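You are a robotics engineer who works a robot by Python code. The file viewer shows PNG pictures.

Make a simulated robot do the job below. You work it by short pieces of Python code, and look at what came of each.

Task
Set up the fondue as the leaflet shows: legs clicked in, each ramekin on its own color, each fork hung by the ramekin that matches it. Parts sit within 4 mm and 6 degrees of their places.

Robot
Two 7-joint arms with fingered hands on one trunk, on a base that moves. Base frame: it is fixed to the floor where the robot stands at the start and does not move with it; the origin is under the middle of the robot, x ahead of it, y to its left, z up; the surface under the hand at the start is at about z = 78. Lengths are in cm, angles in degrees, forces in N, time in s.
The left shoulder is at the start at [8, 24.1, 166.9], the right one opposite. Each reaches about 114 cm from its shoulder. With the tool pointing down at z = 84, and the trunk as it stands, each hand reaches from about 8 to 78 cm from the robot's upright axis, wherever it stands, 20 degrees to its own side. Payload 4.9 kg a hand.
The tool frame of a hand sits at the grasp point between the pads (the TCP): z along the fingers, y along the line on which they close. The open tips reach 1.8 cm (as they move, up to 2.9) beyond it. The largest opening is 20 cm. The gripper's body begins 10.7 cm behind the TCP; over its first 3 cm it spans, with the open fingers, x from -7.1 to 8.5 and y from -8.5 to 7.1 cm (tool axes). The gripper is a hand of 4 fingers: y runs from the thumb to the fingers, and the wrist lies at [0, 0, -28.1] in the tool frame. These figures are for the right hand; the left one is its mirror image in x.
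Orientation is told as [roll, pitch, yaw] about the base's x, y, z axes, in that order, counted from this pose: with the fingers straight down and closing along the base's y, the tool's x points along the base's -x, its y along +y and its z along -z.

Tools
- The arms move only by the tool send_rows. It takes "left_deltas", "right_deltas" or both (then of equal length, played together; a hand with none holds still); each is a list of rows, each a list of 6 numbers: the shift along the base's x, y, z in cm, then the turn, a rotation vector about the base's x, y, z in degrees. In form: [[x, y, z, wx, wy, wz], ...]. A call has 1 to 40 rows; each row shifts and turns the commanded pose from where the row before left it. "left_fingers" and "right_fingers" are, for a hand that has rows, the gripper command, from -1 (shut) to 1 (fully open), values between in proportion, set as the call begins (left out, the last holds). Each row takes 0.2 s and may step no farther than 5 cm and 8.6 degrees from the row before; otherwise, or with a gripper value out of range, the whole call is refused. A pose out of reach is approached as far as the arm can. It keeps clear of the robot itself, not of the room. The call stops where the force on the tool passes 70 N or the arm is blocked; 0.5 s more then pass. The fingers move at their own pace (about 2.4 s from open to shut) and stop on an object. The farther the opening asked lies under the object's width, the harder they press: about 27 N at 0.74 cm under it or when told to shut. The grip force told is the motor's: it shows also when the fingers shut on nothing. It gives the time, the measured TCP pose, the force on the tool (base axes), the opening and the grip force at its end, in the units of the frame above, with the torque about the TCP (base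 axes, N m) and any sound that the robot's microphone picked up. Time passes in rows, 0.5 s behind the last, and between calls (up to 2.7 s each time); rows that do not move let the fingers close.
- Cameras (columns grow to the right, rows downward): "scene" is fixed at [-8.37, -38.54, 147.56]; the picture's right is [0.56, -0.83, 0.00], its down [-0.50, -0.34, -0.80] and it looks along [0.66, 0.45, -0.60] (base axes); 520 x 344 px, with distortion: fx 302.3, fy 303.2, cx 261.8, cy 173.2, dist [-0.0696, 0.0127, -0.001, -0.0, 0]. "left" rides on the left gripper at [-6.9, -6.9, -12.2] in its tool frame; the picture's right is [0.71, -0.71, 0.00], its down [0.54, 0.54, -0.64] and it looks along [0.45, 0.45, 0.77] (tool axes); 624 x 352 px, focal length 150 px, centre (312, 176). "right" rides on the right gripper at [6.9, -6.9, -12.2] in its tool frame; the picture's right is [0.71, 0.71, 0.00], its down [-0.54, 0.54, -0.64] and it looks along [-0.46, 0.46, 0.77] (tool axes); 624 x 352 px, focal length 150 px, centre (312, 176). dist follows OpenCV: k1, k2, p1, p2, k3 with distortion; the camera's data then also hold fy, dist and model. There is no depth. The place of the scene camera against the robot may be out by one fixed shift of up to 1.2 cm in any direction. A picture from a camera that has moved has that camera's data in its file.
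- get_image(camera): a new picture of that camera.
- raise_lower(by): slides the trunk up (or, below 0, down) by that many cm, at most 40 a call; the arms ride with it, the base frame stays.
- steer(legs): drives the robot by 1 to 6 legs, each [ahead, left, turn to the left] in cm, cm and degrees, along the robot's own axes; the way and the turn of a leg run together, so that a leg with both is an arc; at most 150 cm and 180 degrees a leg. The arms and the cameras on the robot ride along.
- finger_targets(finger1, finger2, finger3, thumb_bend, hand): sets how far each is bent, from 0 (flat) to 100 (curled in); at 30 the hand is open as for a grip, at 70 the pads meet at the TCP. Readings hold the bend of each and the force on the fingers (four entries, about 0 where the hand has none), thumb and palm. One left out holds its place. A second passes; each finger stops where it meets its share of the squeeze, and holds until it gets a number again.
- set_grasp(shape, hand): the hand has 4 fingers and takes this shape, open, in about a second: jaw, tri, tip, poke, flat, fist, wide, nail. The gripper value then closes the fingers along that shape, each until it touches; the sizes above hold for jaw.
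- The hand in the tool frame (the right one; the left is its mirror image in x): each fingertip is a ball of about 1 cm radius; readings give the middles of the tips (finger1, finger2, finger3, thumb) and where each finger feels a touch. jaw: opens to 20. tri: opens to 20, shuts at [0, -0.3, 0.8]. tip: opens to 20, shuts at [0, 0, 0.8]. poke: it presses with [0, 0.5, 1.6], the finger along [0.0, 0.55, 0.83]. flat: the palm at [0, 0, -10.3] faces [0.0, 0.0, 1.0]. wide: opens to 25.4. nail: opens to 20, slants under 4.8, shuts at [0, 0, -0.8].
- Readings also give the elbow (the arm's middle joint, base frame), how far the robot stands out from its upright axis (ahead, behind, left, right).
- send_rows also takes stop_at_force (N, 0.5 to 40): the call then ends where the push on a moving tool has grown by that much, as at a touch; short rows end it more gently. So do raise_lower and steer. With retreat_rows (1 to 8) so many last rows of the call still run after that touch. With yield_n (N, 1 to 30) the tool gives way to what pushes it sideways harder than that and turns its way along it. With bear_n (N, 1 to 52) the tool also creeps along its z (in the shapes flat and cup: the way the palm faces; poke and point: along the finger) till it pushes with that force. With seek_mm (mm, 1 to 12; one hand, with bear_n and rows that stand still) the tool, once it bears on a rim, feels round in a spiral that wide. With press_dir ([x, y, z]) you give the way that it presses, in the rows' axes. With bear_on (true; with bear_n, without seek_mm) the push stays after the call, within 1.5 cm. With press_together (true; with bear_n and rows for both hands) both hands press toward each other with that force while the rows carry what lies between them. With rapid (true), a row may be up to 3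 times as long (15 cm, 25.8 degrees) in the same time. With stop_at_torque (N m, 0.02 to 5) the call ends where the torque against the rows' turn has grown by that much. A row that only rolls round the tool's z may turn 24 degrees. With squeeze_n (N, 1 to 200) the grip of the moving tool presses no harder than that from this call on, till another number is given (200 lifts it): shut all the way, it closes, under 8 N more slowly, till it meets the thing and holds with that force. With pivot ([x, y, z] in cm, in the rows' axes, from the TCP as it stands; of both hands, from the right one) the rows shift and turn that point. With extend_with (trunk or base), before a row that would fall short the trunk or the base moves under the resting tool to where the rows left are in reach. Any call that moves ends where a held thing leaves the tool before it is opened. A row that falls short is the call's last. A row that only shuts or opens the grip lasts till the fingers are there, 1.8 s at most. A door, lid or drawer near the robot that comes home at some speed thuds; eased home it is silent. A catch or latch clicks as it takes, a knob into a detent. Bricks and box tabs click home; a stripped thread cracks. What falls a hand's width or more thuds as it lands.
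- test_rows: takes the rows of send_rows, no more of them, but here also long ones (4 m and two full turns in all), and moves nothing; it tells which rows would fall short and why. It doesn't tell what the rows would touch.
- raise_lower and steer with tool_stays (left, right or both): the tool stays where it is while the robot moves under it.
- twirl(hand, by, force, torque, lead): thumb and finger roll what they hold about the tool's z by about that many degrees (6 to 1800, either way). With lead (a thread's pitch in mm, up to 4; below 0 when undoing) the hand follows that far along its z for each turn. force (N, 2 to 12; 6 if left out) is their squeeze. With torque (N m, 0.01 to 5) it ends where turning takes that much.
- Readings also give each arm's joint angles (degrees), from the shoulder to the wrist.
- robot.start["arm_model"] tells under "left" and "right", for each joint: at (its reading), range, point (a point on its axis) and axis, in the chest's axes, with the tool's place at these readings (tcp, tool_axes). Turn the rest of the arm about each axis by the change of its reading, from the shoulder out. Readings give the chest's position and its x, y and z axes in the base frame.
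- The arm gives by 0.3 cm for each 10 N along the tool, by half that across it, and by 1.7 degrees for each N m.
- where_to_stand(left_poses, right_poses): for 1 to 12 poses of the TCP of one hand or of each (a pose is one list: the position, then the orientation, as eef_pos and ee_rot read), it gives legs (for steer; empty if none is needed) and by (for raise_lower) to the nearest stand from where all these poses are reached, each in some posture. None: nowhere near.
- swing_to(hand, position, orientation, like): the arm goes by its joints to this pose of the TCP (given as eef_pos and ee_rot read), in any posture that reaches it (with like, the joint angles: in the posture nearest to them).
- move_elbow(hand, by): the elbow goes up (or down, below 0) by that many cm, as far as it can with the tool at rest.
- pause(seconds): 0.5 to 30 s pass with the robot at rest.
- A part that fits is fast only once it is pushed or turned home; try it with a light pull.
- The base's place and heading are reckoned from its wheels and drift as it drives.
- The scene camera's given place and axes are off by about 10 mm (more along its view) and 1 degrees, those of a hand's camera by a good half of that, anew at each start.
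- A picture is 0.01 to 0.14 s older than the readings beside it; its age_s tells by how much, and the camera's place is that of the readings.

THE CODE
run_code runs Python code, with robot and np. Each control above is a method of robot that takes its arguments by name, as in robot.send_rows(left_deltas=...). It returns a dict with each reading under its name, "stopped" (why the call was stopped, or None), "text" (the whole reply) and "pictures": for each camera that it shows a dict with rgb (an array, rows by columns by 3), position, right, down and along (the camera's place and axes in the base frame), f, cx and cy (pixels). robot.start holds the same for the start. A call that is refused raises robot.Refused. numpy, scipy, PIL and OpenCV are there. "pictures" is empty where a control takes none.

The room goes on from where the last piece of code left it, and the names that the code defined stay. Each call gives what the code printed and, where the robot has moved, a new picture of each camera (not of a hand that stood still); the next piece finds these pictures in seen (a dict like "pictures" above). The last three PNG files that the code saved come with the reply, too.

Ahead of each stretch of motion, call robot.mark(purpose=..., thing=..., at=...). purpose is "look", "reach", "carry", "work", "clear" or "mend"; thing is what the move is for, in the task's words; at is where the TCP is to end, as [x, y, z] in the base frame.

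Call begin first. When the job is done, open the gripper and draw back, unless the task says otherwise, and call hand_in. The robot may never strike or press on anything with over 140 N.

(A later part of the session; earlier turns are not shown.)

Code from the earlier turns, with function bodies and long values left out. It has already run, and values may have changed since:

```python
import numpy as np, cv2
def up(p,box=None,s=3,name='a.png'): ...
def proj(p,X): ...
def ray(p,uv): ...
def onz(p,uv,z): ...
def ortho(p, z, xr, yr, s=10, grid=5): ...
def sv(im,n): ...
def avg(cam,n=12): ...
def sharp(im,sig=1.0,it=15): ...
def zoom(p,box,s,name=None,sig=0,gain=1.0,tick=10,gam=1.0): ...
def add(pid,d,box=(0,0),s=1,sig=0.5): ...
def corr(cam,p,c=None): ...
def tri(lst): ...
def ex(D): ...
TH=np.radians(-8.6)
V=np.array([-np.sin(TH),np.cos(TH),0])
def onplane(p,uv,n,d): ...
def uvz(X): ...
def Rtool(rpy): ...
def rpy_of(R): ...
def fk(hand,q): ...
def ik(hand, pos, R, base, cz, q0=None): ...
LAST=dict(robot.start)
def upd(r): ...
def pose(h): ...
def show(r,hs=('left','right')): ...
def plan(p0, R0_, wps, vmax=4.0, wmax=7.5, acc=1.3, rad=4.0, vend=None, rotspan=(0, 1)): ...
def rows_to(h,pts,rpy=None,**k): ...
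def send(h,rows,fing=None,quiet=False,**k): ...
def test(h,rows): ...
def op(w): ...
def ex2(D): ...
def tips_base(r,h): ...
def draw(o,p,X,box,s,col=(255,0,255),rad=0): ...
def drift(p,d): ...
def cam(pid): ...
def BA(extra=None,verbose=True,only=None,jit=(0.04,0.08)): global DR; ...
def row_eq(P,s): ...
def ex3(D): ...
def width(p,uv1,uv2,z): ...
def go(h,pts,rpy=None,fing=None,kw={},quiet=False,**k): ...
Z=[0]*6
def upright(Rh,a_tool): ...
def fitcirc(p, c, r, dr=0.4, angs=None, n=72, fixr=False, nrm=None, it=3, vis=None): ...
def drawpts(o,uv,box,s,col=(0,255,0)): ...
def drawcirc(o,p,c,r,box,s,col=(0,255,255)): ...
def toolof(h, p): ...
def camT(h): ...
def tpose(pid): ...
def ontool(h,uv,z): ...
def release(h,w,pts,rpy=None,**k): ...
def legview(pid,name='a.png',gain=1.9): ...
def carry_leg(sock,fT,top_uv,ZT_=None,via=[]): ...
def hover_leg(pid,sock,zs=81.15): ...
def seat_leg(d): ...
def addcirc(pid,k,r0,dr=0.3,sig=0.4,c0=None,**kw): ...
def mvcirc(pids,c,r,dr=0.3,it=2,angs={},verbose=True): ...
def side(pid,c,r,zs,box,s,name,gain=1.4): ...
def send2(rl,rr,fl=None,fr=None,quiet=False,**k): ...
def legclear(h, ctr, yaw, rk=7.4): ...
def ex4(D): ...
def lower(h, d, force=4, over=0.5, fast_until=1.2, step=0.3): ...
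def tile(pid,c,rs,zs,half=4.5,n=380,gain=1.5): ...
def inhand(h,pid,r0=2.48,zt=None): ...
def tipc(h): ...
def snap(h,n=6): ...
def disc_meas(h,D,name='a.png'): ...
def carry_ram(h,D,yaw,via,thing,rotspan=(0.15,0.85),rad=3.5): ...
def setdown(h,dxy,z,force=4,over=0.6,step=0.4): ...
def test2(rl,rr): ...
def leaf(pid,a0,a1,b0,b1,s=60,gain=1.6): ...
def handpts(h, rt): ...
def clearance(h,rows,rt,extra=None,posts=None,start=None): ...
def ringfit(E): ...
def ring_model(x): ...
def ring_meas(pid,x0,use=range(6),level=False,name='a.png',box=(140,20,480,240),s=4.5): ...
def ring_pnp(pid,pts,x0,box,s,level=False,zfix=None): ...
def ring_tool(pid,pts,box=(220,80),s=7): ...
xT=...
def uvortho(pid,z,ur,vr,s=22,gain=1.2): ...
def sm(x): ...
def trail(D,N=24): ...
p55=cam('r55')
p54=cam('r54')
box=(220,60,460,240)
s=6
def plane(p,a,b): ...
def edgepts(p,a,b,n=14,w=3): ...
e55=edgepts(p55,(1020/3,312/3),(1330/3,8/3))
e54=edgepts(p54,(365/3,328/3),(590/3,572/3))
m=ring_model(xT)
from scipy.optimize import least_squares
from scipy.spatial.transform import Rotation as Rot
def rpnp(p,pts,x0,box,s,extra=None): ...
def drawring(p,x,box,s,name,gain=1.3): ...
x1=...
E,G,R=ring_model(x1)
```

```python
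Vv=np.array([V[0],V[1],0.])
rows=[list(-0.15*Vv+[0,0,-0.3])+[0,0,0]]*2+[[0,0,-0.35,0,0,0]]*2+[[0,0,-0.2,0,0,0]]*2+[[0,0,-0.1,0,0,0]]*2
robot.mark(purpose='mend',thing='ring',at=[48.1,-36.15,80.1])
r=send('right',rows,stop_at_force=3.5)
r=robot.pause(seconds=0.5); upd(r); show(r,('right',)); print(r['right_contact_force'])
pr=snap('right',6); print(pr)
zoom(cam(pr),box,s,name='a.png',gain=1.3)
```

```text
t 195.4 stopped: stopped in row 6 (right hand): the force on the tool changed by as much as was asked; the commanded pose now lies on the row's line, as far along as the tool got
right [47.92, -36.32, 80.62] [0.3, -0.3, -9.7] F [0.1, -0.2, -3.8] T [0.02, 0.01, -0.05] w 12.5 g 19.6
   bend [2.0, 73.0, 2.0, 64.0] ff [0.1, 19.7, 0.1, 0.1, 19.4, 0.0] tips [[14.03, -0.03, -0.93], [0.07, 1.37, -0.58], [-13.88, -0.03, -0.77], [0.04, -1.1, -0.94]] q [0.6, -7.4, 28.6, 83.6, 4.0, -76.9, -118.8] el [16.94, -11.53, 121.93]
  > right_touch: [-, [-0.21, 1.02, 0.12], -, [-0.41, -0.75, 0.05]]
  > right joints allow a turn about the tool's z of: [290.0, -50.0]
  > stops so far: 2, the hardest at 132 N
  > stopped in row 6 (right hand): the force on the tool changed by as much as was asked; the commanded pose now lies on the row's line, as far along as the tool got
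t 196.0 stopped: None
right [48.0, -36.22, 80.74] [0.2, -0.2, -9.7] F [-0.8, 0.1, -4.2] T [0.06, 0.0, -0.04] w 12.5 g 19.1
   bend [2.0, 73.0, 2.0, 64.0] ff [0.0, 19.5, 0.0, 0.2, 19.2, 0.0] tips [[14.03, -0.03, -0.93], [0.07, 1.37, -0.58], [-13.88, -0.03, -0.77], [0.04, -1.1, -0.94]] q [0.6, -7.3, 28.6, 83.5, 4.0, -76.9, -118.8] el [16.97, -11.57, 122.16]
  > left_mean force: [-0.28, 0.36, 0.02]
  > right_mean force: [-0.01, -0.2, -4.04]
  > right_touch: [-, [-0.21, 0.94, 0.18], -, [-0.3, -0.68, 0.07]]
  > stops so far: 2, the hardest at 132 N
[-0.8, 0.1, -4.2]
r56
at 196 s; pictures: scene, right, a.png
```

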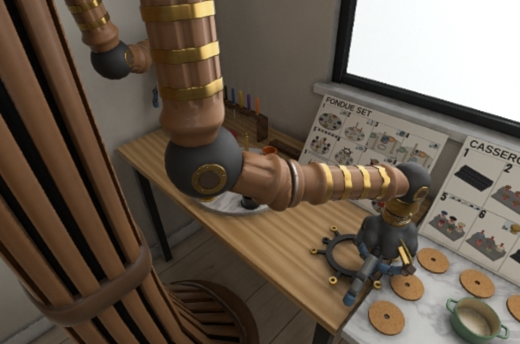

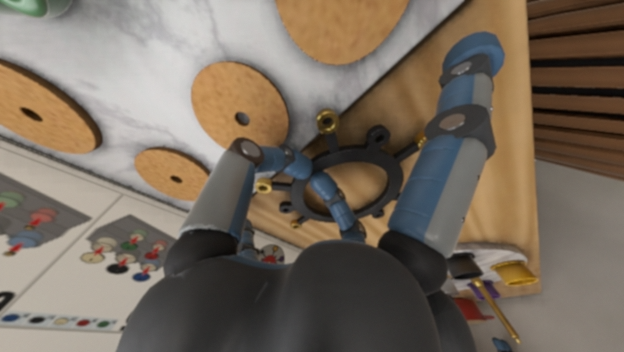

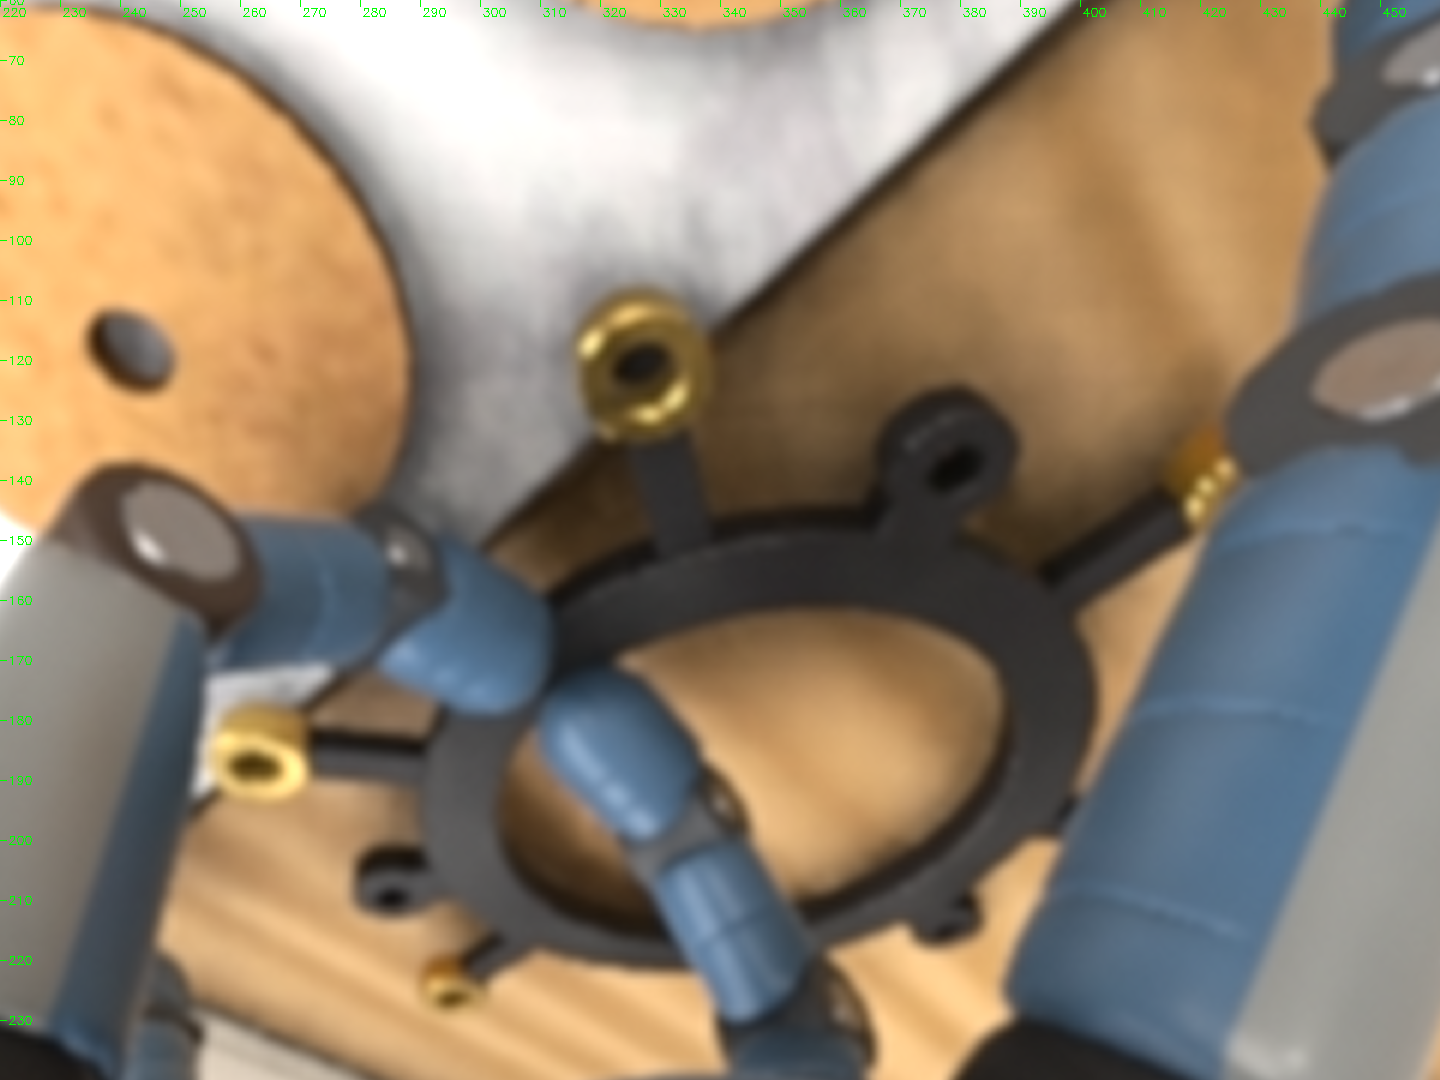

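```python
r=send('right',[[0,0,-0.15,0,0,0]]*4+[Z]*2,stop_at_force=7)
pr=snap('right',6); print(pr)
zoom(cam(pr),box,s,name='a.png',gain=1.3)
```

```text
t 197.2 stopped: stopped in row 4 (right hand): the force on the tool changed by as much as was asked; the commanded pose now lies on the row's line, as far along as the tool got
right [47.96, -36.21, 80.73] [0.2, -0.3, -9.7] F [0.3, 0.7, -3.1] T [0.0, 0.01, -0.04] w 12.5 g 19.3
   bend [2.0, 73.0, 2.0, 64.0] ff [0.1, 19.7, 0.0, 0.0, 19.5, 0.0] tips [[14.03, -0.03, -0.93], [0.07, 1.37, -0.58], [-13.88, -0.03, -0.77], [-0.04, -1.25, -0.89]] q [0.6, -7.4, 28.6, 83.6, 4.0, -76.9, -118.7] el [16.76, -11.58, 122.12]
  > right_touch: [-, [-0.21, 0.99, 0.21], -, [-0.29, -0.73, -0.07]]
  > right joints allow a turn about the tool's z of: [290.0, -50.0]
  > stops so far: 2, the hardest at 132 N
  > stopped in row 4 (right hand): the force on the tool changed by as much as was asked; the commanded pose now lies on the row's line, as far along as the tool got
r57
at 197 s; pictures: scene, a.png
```

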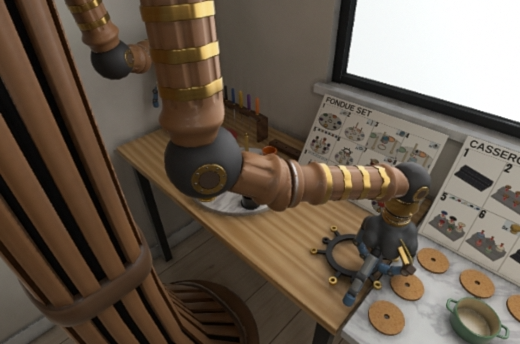

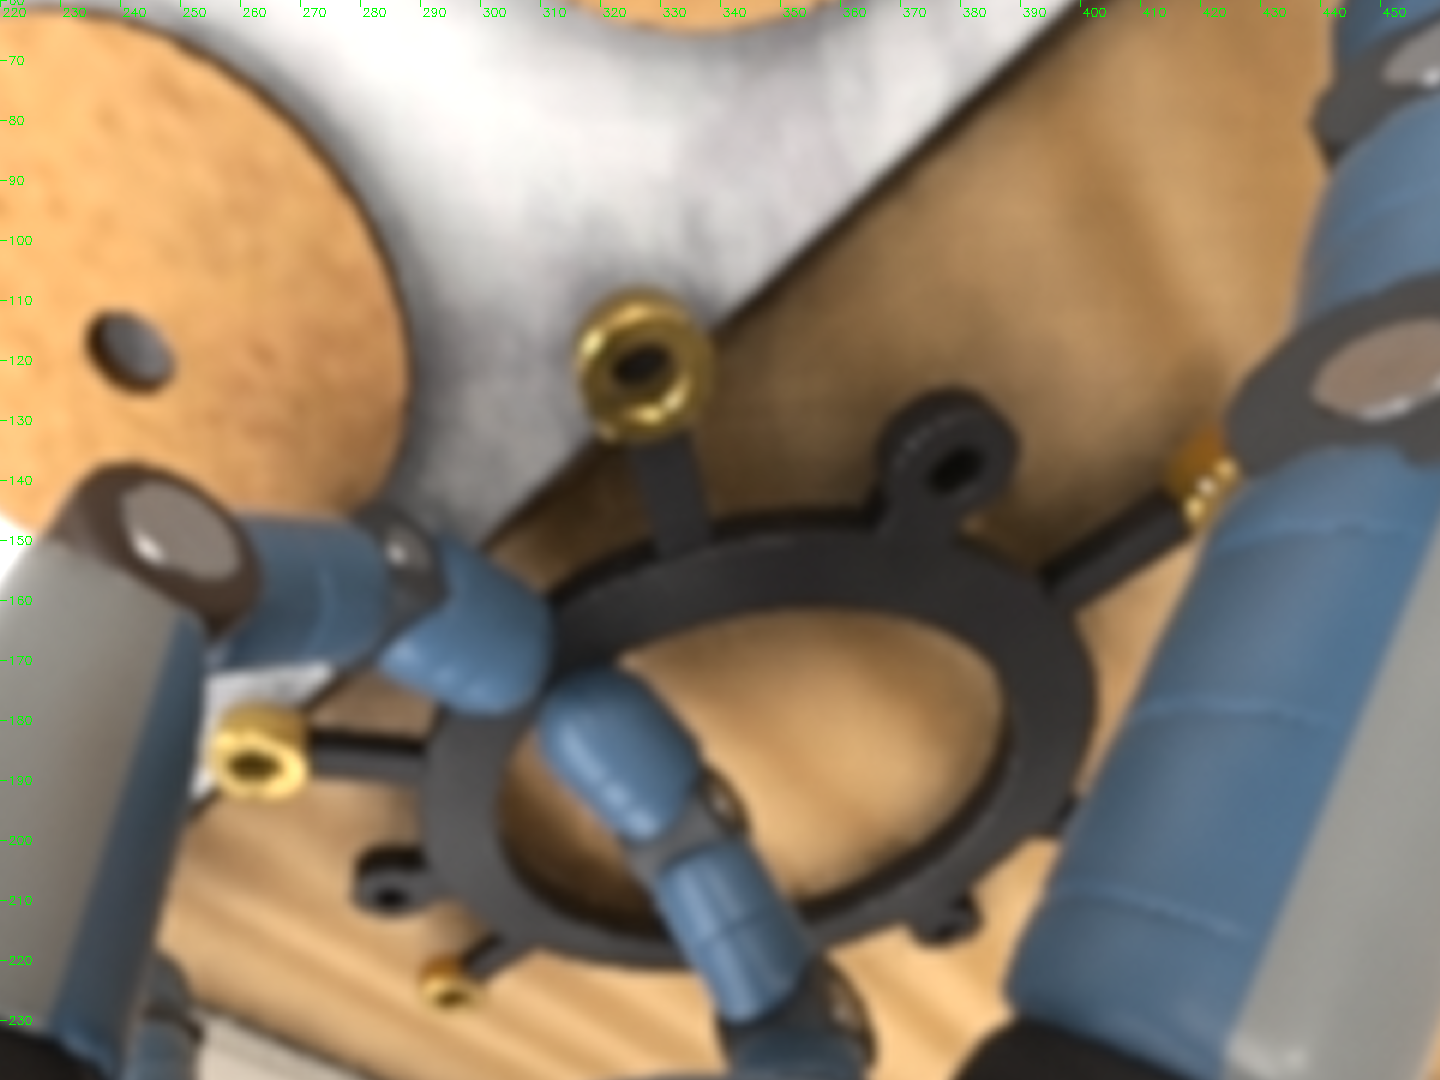

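```python
r=send('right',[[0,0,-0.1,0,0,0]]+[Z]*4,squeeze_n=1)
pr=snap('right',6); print(pr)
zoom(cam(pr),box,s,name='a.png',gain=1.3)
```

```text
t 198.2 stopped: None
right [47.97, -36.2, 80.7] [0.3, -0.3, -9.8] F [-2.7, 0.3, 0.4] T [0.03, -0.03, 0.0] w 12.5 g 12.9
   bend [2.0, 73.0, 0.0, 64.0] ff [0.0, 12.7, 0.0, 0.1, 13.4, 0.0] tips [[14.03, -0.03, -0.93], [0.07, 1.37, -0.58], [-14.04, 0.05, -0.79], [-0.04, -1.25, -0.89]] q [0.6, -7.2, 28.6, 83.4, 4.0, -76.8, -118.8] el [16.86, -11.7, 122.01]
  > left_mean force: [-0.21, 0.04, -0.09]
  > right_mean force: [-2.04, 0.43, 0.94]
  > right_touch: [-, [-0.23, 0.86, 0.22], -, [-0.28, -0.75, 0.03]]
  > right joints allow a turn about the tool's z of: [290.0, -50.0]
  > stops so far: 2, the hardest at 132 N
r58
at 198 s; pictures: scene, a.png
```

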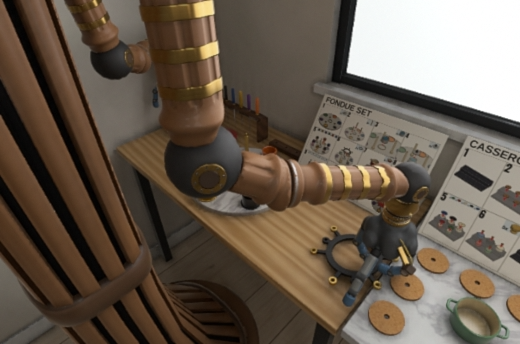

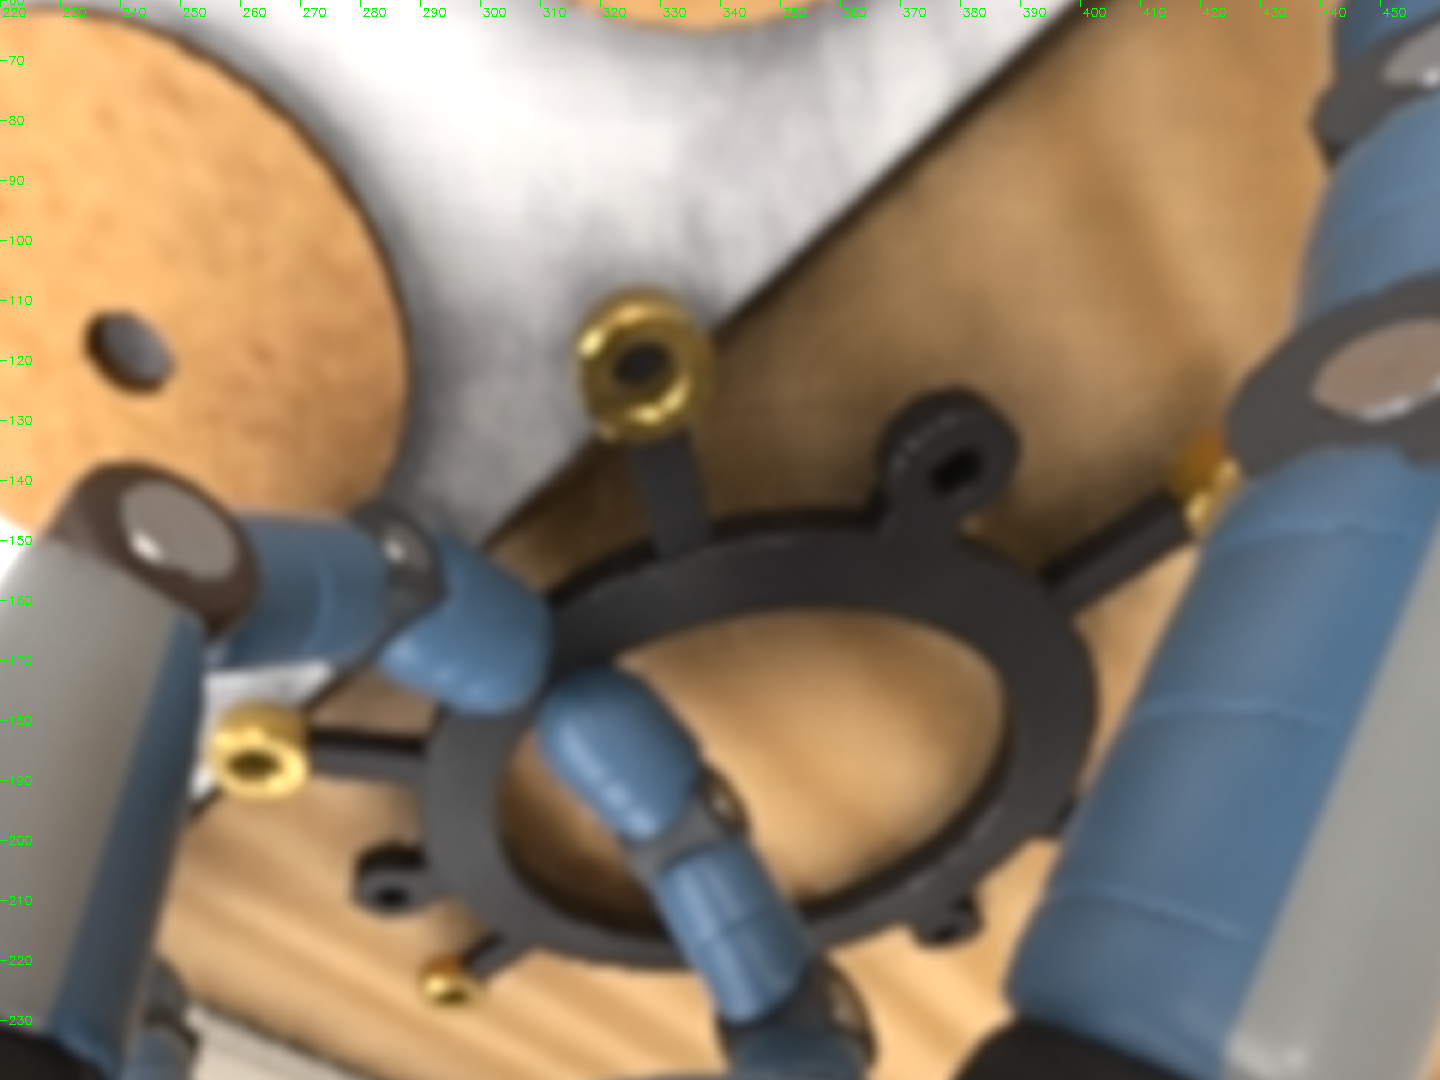

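```python
r=send('right',[Z]*8,squeeze_n=1)
```

```text
t 199.9 stopped: None
right [47.99, -36.2, 80.7] [0.1, -0.3, -9.8] F [-3.0, 1.0, 0.2] T [0.02, 0.02, -0.02] w 12.5 g 12.9
   bend [2.0, 73.0, 0.0, 64.0] ff [0.0, 12.6, 0.1, 0.0, 13.3, 0.0] tips [[14.03, -0.03, -0.93], [0.07, 1.37, -0.58], [-14.04, 0.05, -0.79], [-0.04, -1.25, -0.89]] q [0.6, -7.2, 28.6, 83.4, 4.0, -76.8, -118.8] el [16.86, -11.7, 122.01]
  > left_mean force: [0.06, -0.04, -0.06]
  > right_mean force: [-2.37, 0.08, 0.71]
  > right_touch: [-, [-0.23, 0.86, 0.17], -, [-0.31, -0.76, 0.04]]
  > right joints allow a turn about the tool's z of: [290.0, -50.0]
  > stops so far: 2, the hardest at 132 N
at 200 s; pictures: scene
```

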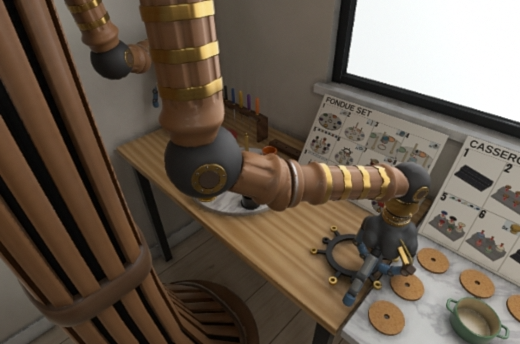

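```python
r=send('right',[[0,0,0.4,0,0,0],[0,0,0.6,0,0,0],[0,0,0.6,0,0,0],[0,0,0.3,0,0,0]],squeeze_n=20)
if r['right_eef_pos'][2]>82.35:
    r=send('right',[Z]*4,fing=-1,squeeze_n=20)
    print(r['right_shape'])
pr=snap('right',6); print(pr)
zoom(cam(pr),box,s,name='a.png',gain=1.3)
```

```text
t 201.0 stopped: None
right [48.01, -36.16, 82.5] [0.1, -0.3, -9.8] F [0.5, 0.3, -4.1] T [-0.03, 0.0, -0.02] w 12.54 g 10.5
   bend [2.0, 73.0, 2.0, 64.0] ff [0.0, 11.6, 0.0, 0.1, 9.7, 0.0] tips [[14.03, -0.03, -0.93], [0.0, 1.55, -0.69], [-13.9, -0.06, -0.73], [0.0, -1.05, -0.97]] q [0.6, -8.2, 28.3, 86.8, 4.3, -79.3, -118.3] el [16.37, -11.46, 122.3]
  > right_touch: [-, [-0.16, 0.95, 0.38], -, [-0.32, -0.61, -0.12]]
  > right joints allow a turn about the tool's z of: [290.0, -50.0]
  > stops so far: 2, the hardest at 132 N
t 202.3 stopped: None
right [48.09, -36.27, 82.35] [0.1, -0.3, -9.8] F [1.0, -1.0, -0.3] T [-0.02, -0.01, -0.02] w 0.0 g 20.3
   bend [0.0, 75.0, 0.0, 66.0] ff [0.1, 0.1, 0.1, 0.0, 0.1, 0.0] tips [[14.18, 0.01, -0.98], [-0.01, 0.66, -0.86], [-14.18, 0.05, -1.08], [0.04, -0.75, -0.79]] q [0.6, -8.0, 28.4, 86.5, 4.3, -79.3, -118.5] el [16.27, -11.54, 122.11]
  > left_mean force: [-0.08, 0.13, -0.16]
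  > right_mean force: [0.2, 0.02, -1.42]
  > right joints allow a turn about the tool's z of: [290.0, -50.0]
  > stops so far: 2, the hardest at 132 N
nail
r59
at 202 s; pictures: scene, right, a.png
```

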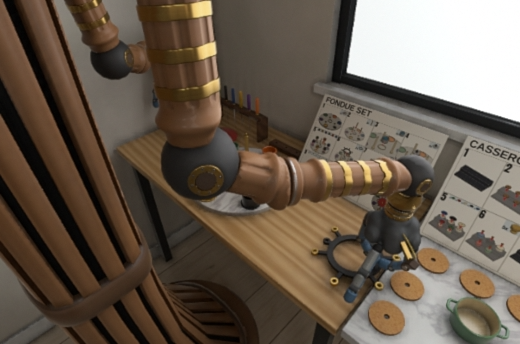

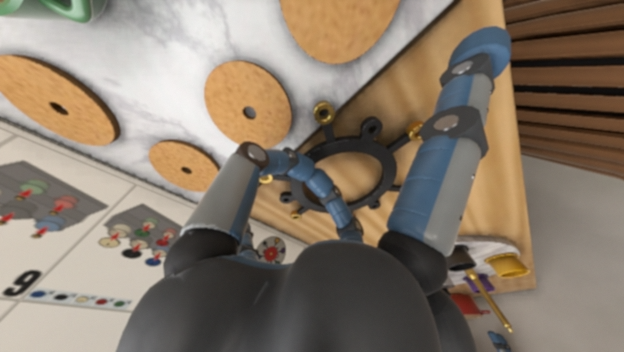

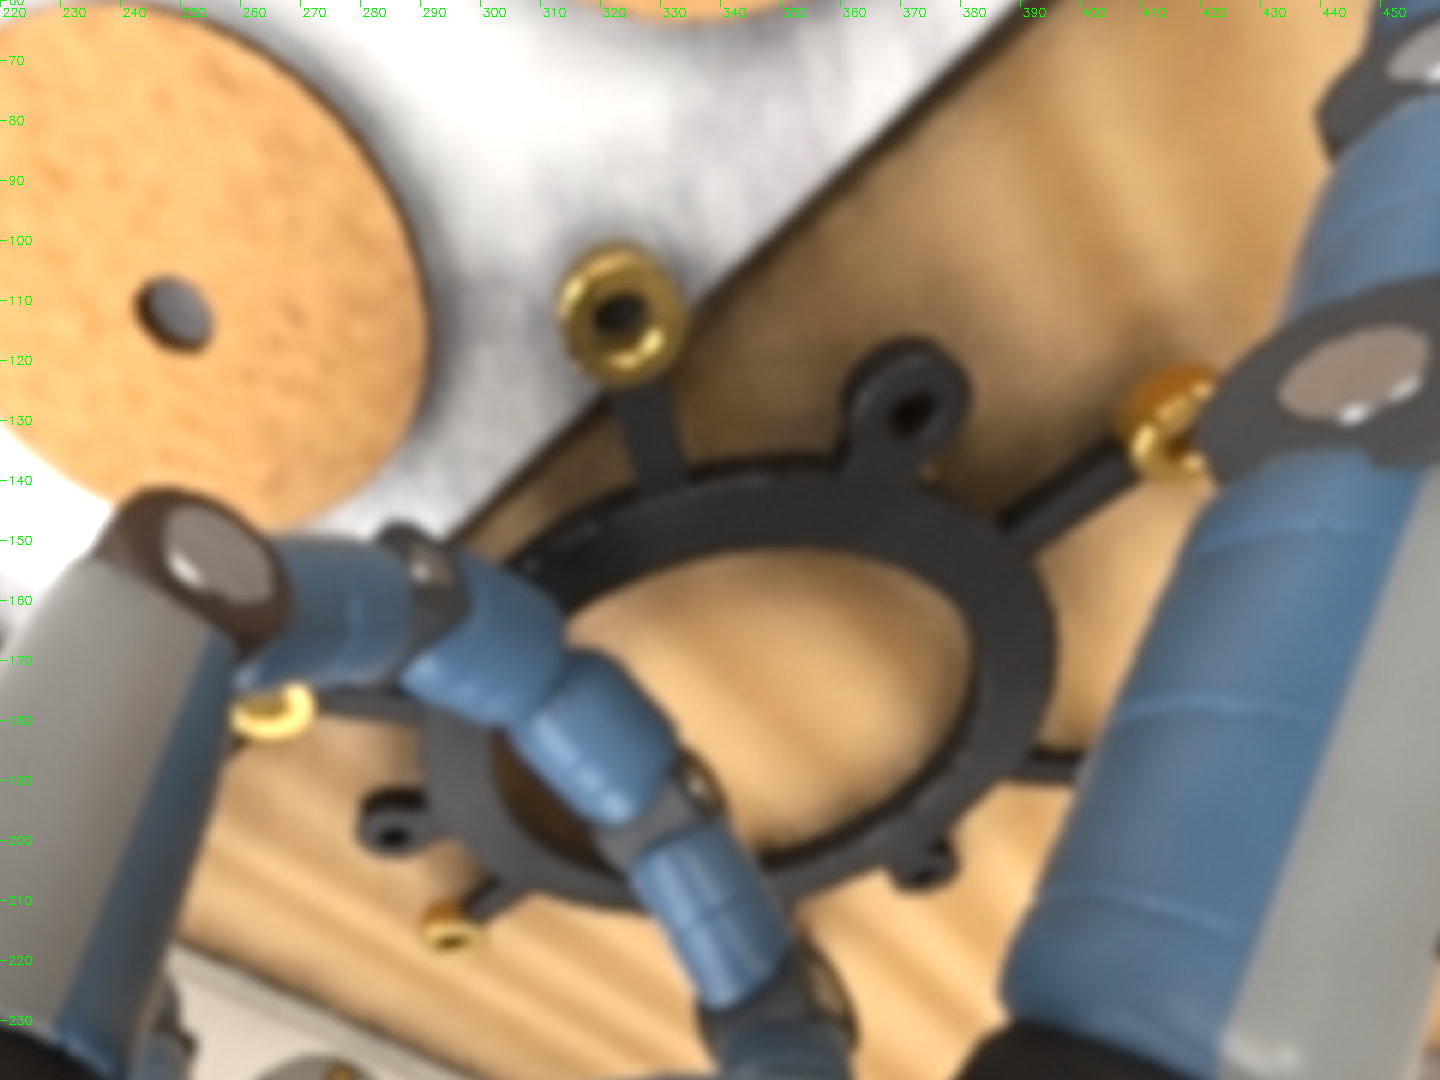

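```python
p59=cam('r59')
x2=rpnp(p59,{'e3':(619,323),'e4':(268,708),'e5':(452,941),'g1':(912,411),'g2':(394,834),'g0':(927,868)},[49.2,-29.6,79.6,52,6,-3],box,s)
E,G,R=ring_model(x2)
for e in E: print(np.round(uvz(e),2))
print('normal',R[:,2], np.degrees(np.arccos(R[2,2])))
drawring(p59,x2,box,s,'a.png')
```

```text
ring [ 49.11 -30.08  79.76  53.45   6.16  -2.96] res [ 0.2 -0.2 -0.7 -0.3  0.6 -0.2 -0.2  0.3  0.5  0.4 -0.3  0.1]
[ 58.1 -12.9  78.6]
[ 47.3 -13.4  78.7]
[ 42.3 -22.8  79.9]
[ 48.  -31.9  80.9]
[ 58.8 -31.4  80.8]
[ 63.8 -22.   79.7]
normal [0.02233723 0.11693848 0.99288793] 6.837437700435555
at 202 s; pictures: a.png
```

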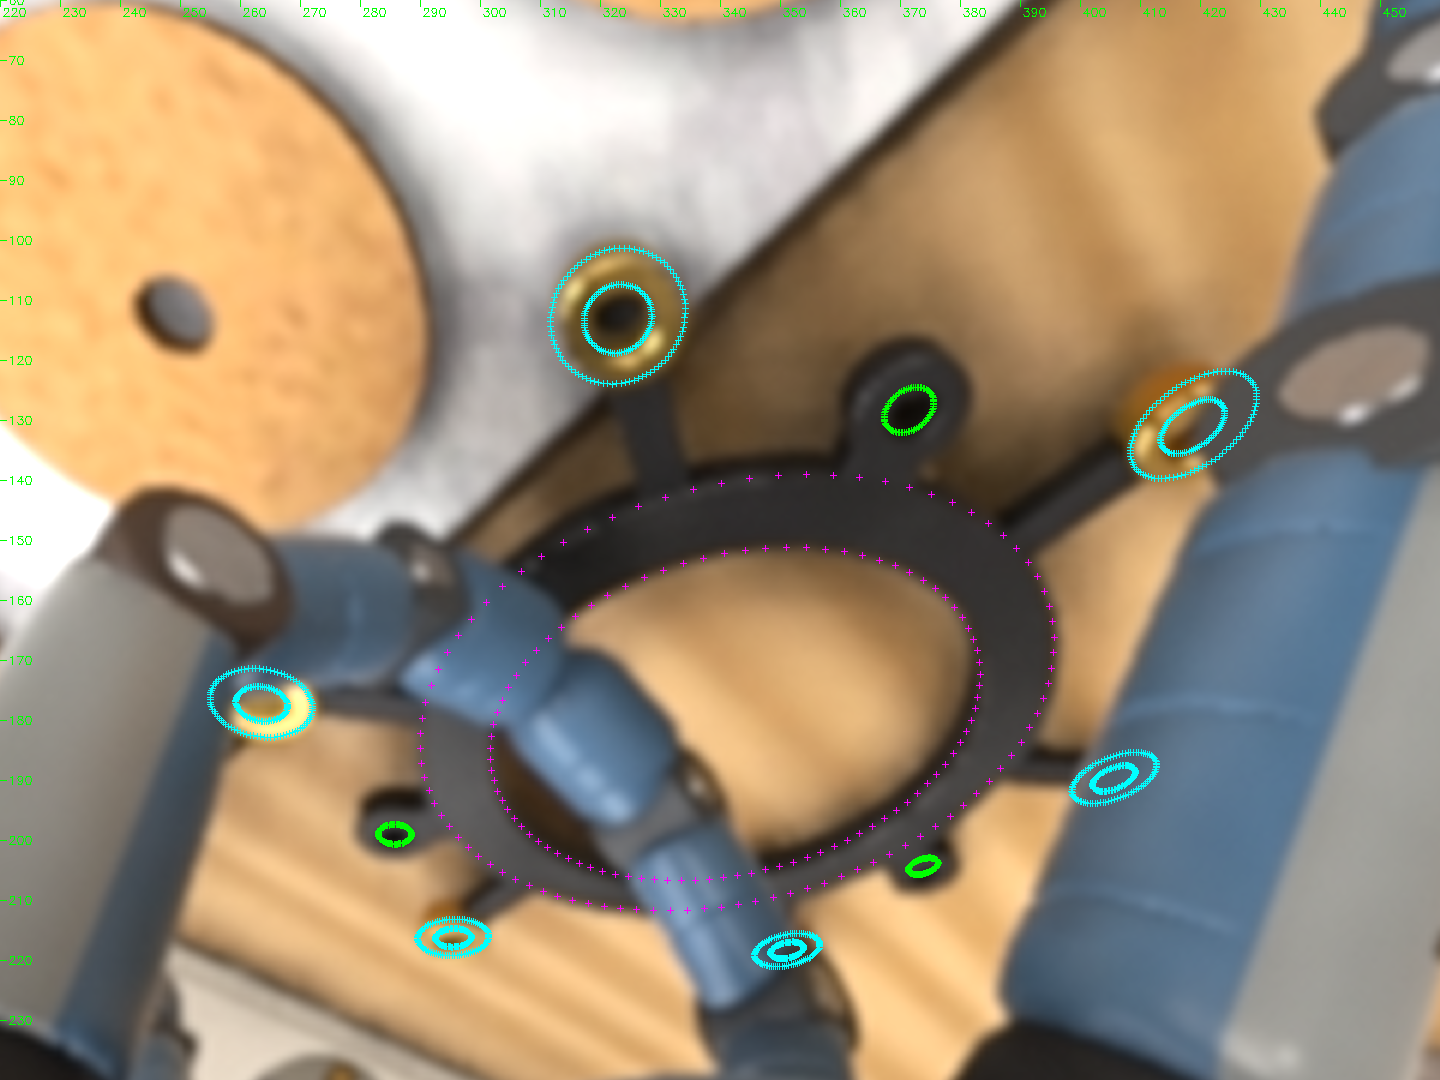

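```python
E,G,Rr=ring_model(x2)
n=Rr[:,2]; ax=np.cross([0,0,1.],n); ax/=np.linalg.norm(ax)
psi=x2[3]+75-90-90
Rg=Rot.from_rotvec(ax*np.radians(5.3)).as_matrix()@Rtool([0,0,psi])
cg=np.array([x2[0],x2[1],79.66])-Rg[:,2]*0.8
hov=cg-Rg[:,2]*5.3
print(psi,rpy_of(Rg),cg,hov)
P0=np.array(LAST['right_eef_pos'])
rows=rows_to('right',[P0+[0,0.5,2.5],hov],Rg,vmax=2.0)
print(len(rows)); test('right',rows)
robot.mark(purpose='reach',thing='ring',at=[float(v) for v in cg])
r=send('right',rows,squeeze_n=200)
if not r['stopped'] and r['right_eef_pos'][2]>85:
    r=robot.set_grasp(shape='jaw',hand='right'); upd(r); show(r,('right',))
pr=snap('right',8); print(pr)
box2=(130,20,490,260); s2=4.5
drawring(cam(pr),x2,box2,s2,'a.png')
```

```text
-51.55170396505707 [ -4.02072876  -3.45591616 -51.43035805] [ 49.12468888 -30.01131557  80.45657976] [ 49.21654316 -29.53044572  85.73392066]
8
8 every row is in reach
right fingertips at the last pose, as now bent (base frame): [[40.4, -18.2, 86.0], [49.8, -28.9, 86.6], [58.0, -40.4, 87.7], [48.7, -29.7, 86.7]]
t 204.3 stopped: None
right [49.15, -29.39, 85.76] [-4.2, -3.6, -51.5] F [0.7, 0.2, 0.6] T [0.01, 0.0, -0.01] w 0.0 g 26.9
   bend [26.0, 76.0, 26.0, 87.0] ff [0.0, 0.1, 0.1, 0.0, 0.0, 0.0] tips [[11.66, 0.06, 0.68], [-0.05, 0.59, -0.79], [-11.56, -0.06, 0.69], [0.04, -0.75, -0.79]] q [1.7, -13.7, 14.3, 96.8, -1.9, -82.2, -62.2] el [12.4, -9.97, 122.67]
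  > right joints allow a turn about the tool's z of: [240.0, -180.0]
  > stops so far: 2, the hardest at 132 N
t 205.2 stopped: None
right [49.16, -29.4, 85.76] [-4.1, -3.5, -51.4] F [-0.4, 0.1, 0.4] T [0.01, -0.01, -0.03] w 19.42 g 0.0
   bend [30.0, 32.0, 30.0, 32.0] ff [0.1, 0.0, 0.1, 0.0, 0.1, 0.1] tips [[10.9, -0.01, 0.7], [0.03, 10.39, 1.01], [-11.01, 0.01, 0.79], [-0.07, -10.26, 1.11]] q [1.7, -13.7, 14.3, 96.8, -1.8, -82.2, -62.4] el [12.4, -9.97, 122.67]
  > stops so far: 2, the hardest at 132 N
r60
at 205 s; pictures: scene, right, a.png
```

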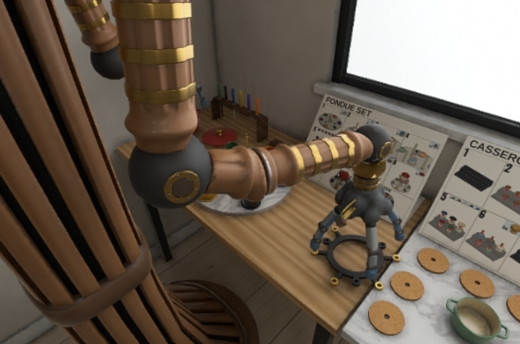

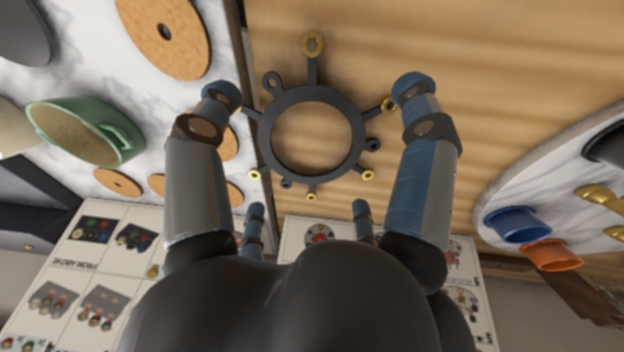

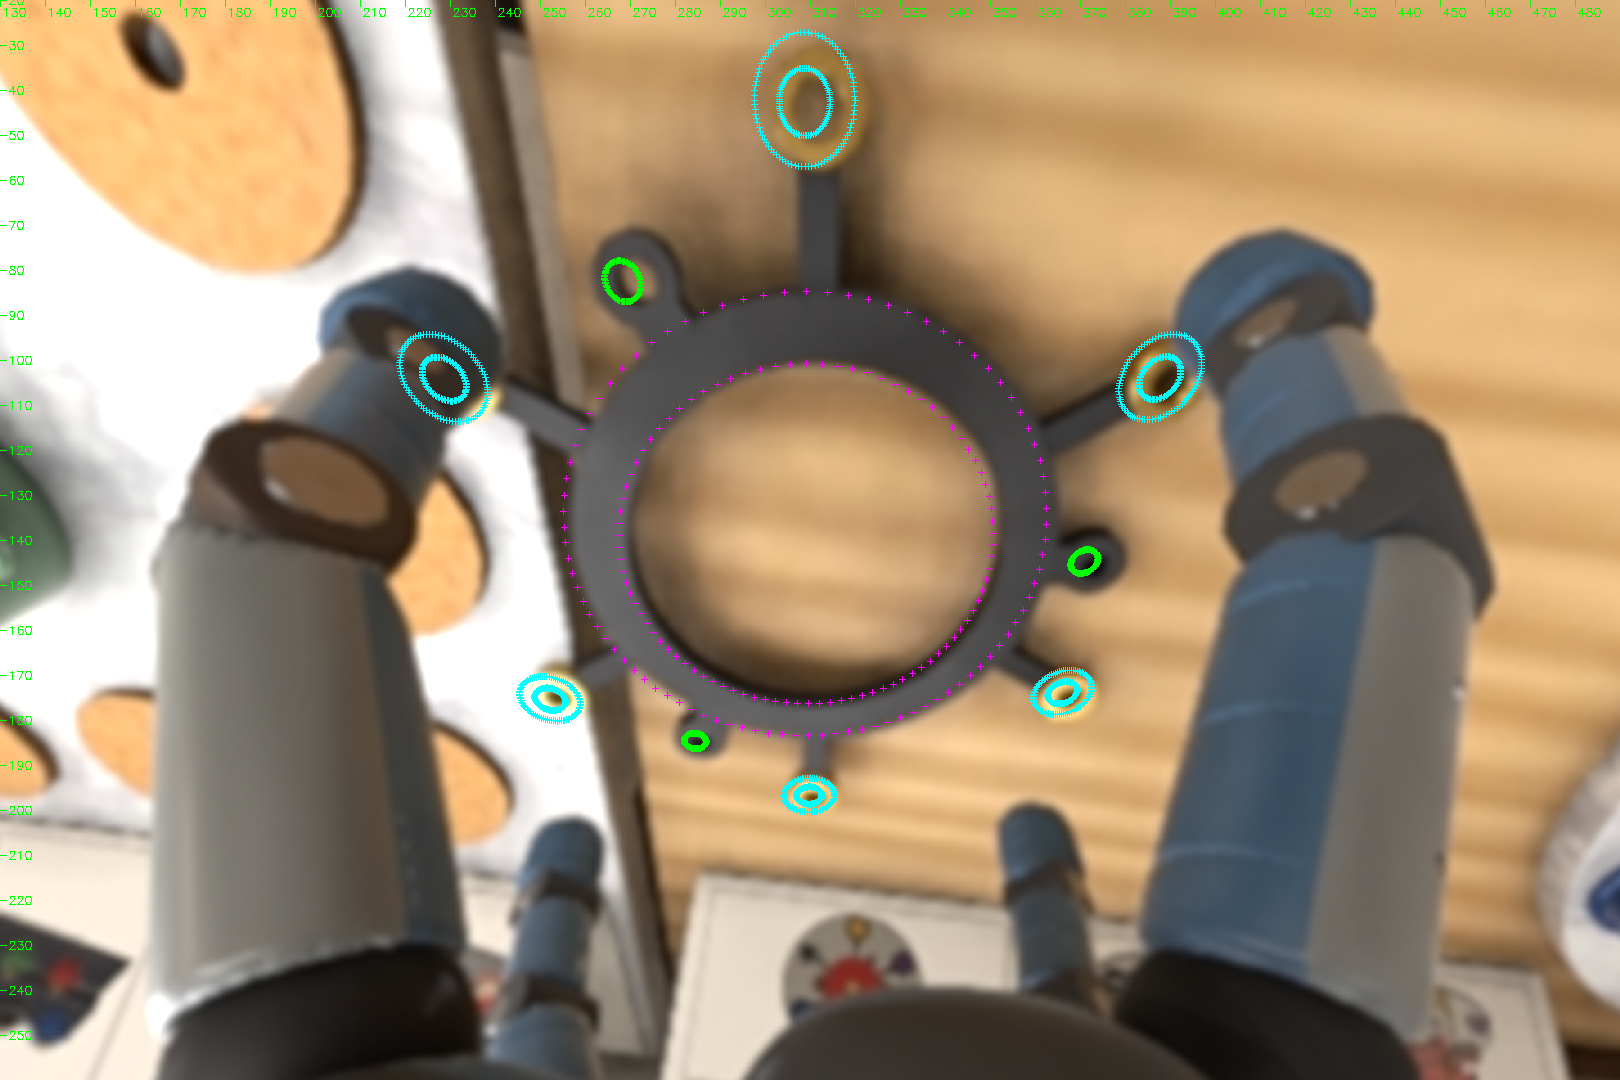

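```python
p60=cam('r60')
o=zoom(p60,(225,20,405,210),7,name='b.png',gain=1.5)
from scipy.ndimage import map_coordinates, gaussian_filter
def ring_edgefit(p,x0,radii=((7.35,1),(5.75,-1)),skip=None,iters=3,pts=None,verbose=True,w_prior=None):
    # fit top-face circles to dark/bright edges where the top edge is the silhouette
    g=p['rgb'].astype(float).mean(2); C=np.array(p['position']); x=np.array(x0,float)
    for it in range(iters):
        E,G,R=ring_model(x); c=x[:3]; obs=[]
        for r0,sg in radii:
            for a in np.arange(0,360,3):
                if r0>7 and (min(a%60,60-a%60)<7 or min((a-30)%120,120-(a-30)%120)<11): continue
                if skip is not None and skip(r0,a): continue
                d=R@np.array([np.cos(np.radians(a)),np.sin(np.radians(a)),0])
                X=c+r0*d
                facing=(C-X)@d*sg   # >0: side wall visible, silhouette is the bottom edge
                dz=-TH if facing>0 else 0.
                X=X+R[:,2]*dz
                ts=np.arange(-0.5,0.501,0.02)
                uv=np.array([np.ravel(proj(p,X+t*d*sg)) for t in ts])
                v=map_coordinates(g,[uv[:,1],uv[:,0]],order=1)
                dv=np.gradient(gaussian_filter(v,2))
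                if v[-5:].mean()-v[:5].mean()<18: continue
                wv=np.clip(dv-dv.max()*0.6,0,None); t=wv@ts/wv.sum()
                if abs(t)>0.4: continue
                obs.append((r0,a,dz,np.ravel(proj(p,X+t*d*sg))))
        def f(y):
            E,G,R=ring_model(y); out=[]
            for r0,a,dz,uv in obs:
                q=[np.ravel(proj(p,y[:3]+R@np.array([r0*np.cos(np.radians(a+e)),r0*np.sin(np.radians(a+e)),dz]))) for e in (-1,1)]
                t=q[1]-q[0]; t/=np.linalg.norm(t); m=(q[0]+q[1])/2
                out.append((uv-m)@np.array([-t[1],t[0]]))
            if pts:
                for k,uv in pts.items():
                    X=(E if k[0]=='e' else G)[int(k[1])]
                    out+=list(2*(np.ravel(proj(p,X))-uv))
            if w_prior is not None: out+=list(w_prior(y))
            return out
        r=least_squares(f,x,loss='soft_l1',f_scale=0.5); x=r.x
    if verbose: print('edgefit',x.round(2),len(obs),'rms',np.sqrt(np.mean(r.fun**2)).round(2))
    return x
TH=0.75
def unz(q,box,s): return np.array([box[0]+(q[0]+0.5)/s-0.5,box[1]+(q[1]+0.5)/s-0.5])
pts={k:unz(q,box2,s2) for k,q in {'e2':(818,110),'e1':(1166,381),'e0':(1067,695),'e5':(813,796),'e4':(555,698),'g1':(636,282),'g0':(1091,564),'g2':(700,741)}.items()}
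x3=ring_edgefit(p60,x2,pts=pts)
drawring(p60,x3,(225,20,405,210),7,'a.png',gain=1.5)
```

```text
edgefit [ 49.16 -29.82  79.74  53.36   5.47  -3.27] 95 rms 0.64
at 205 s; pictures: b.png, a.png
```

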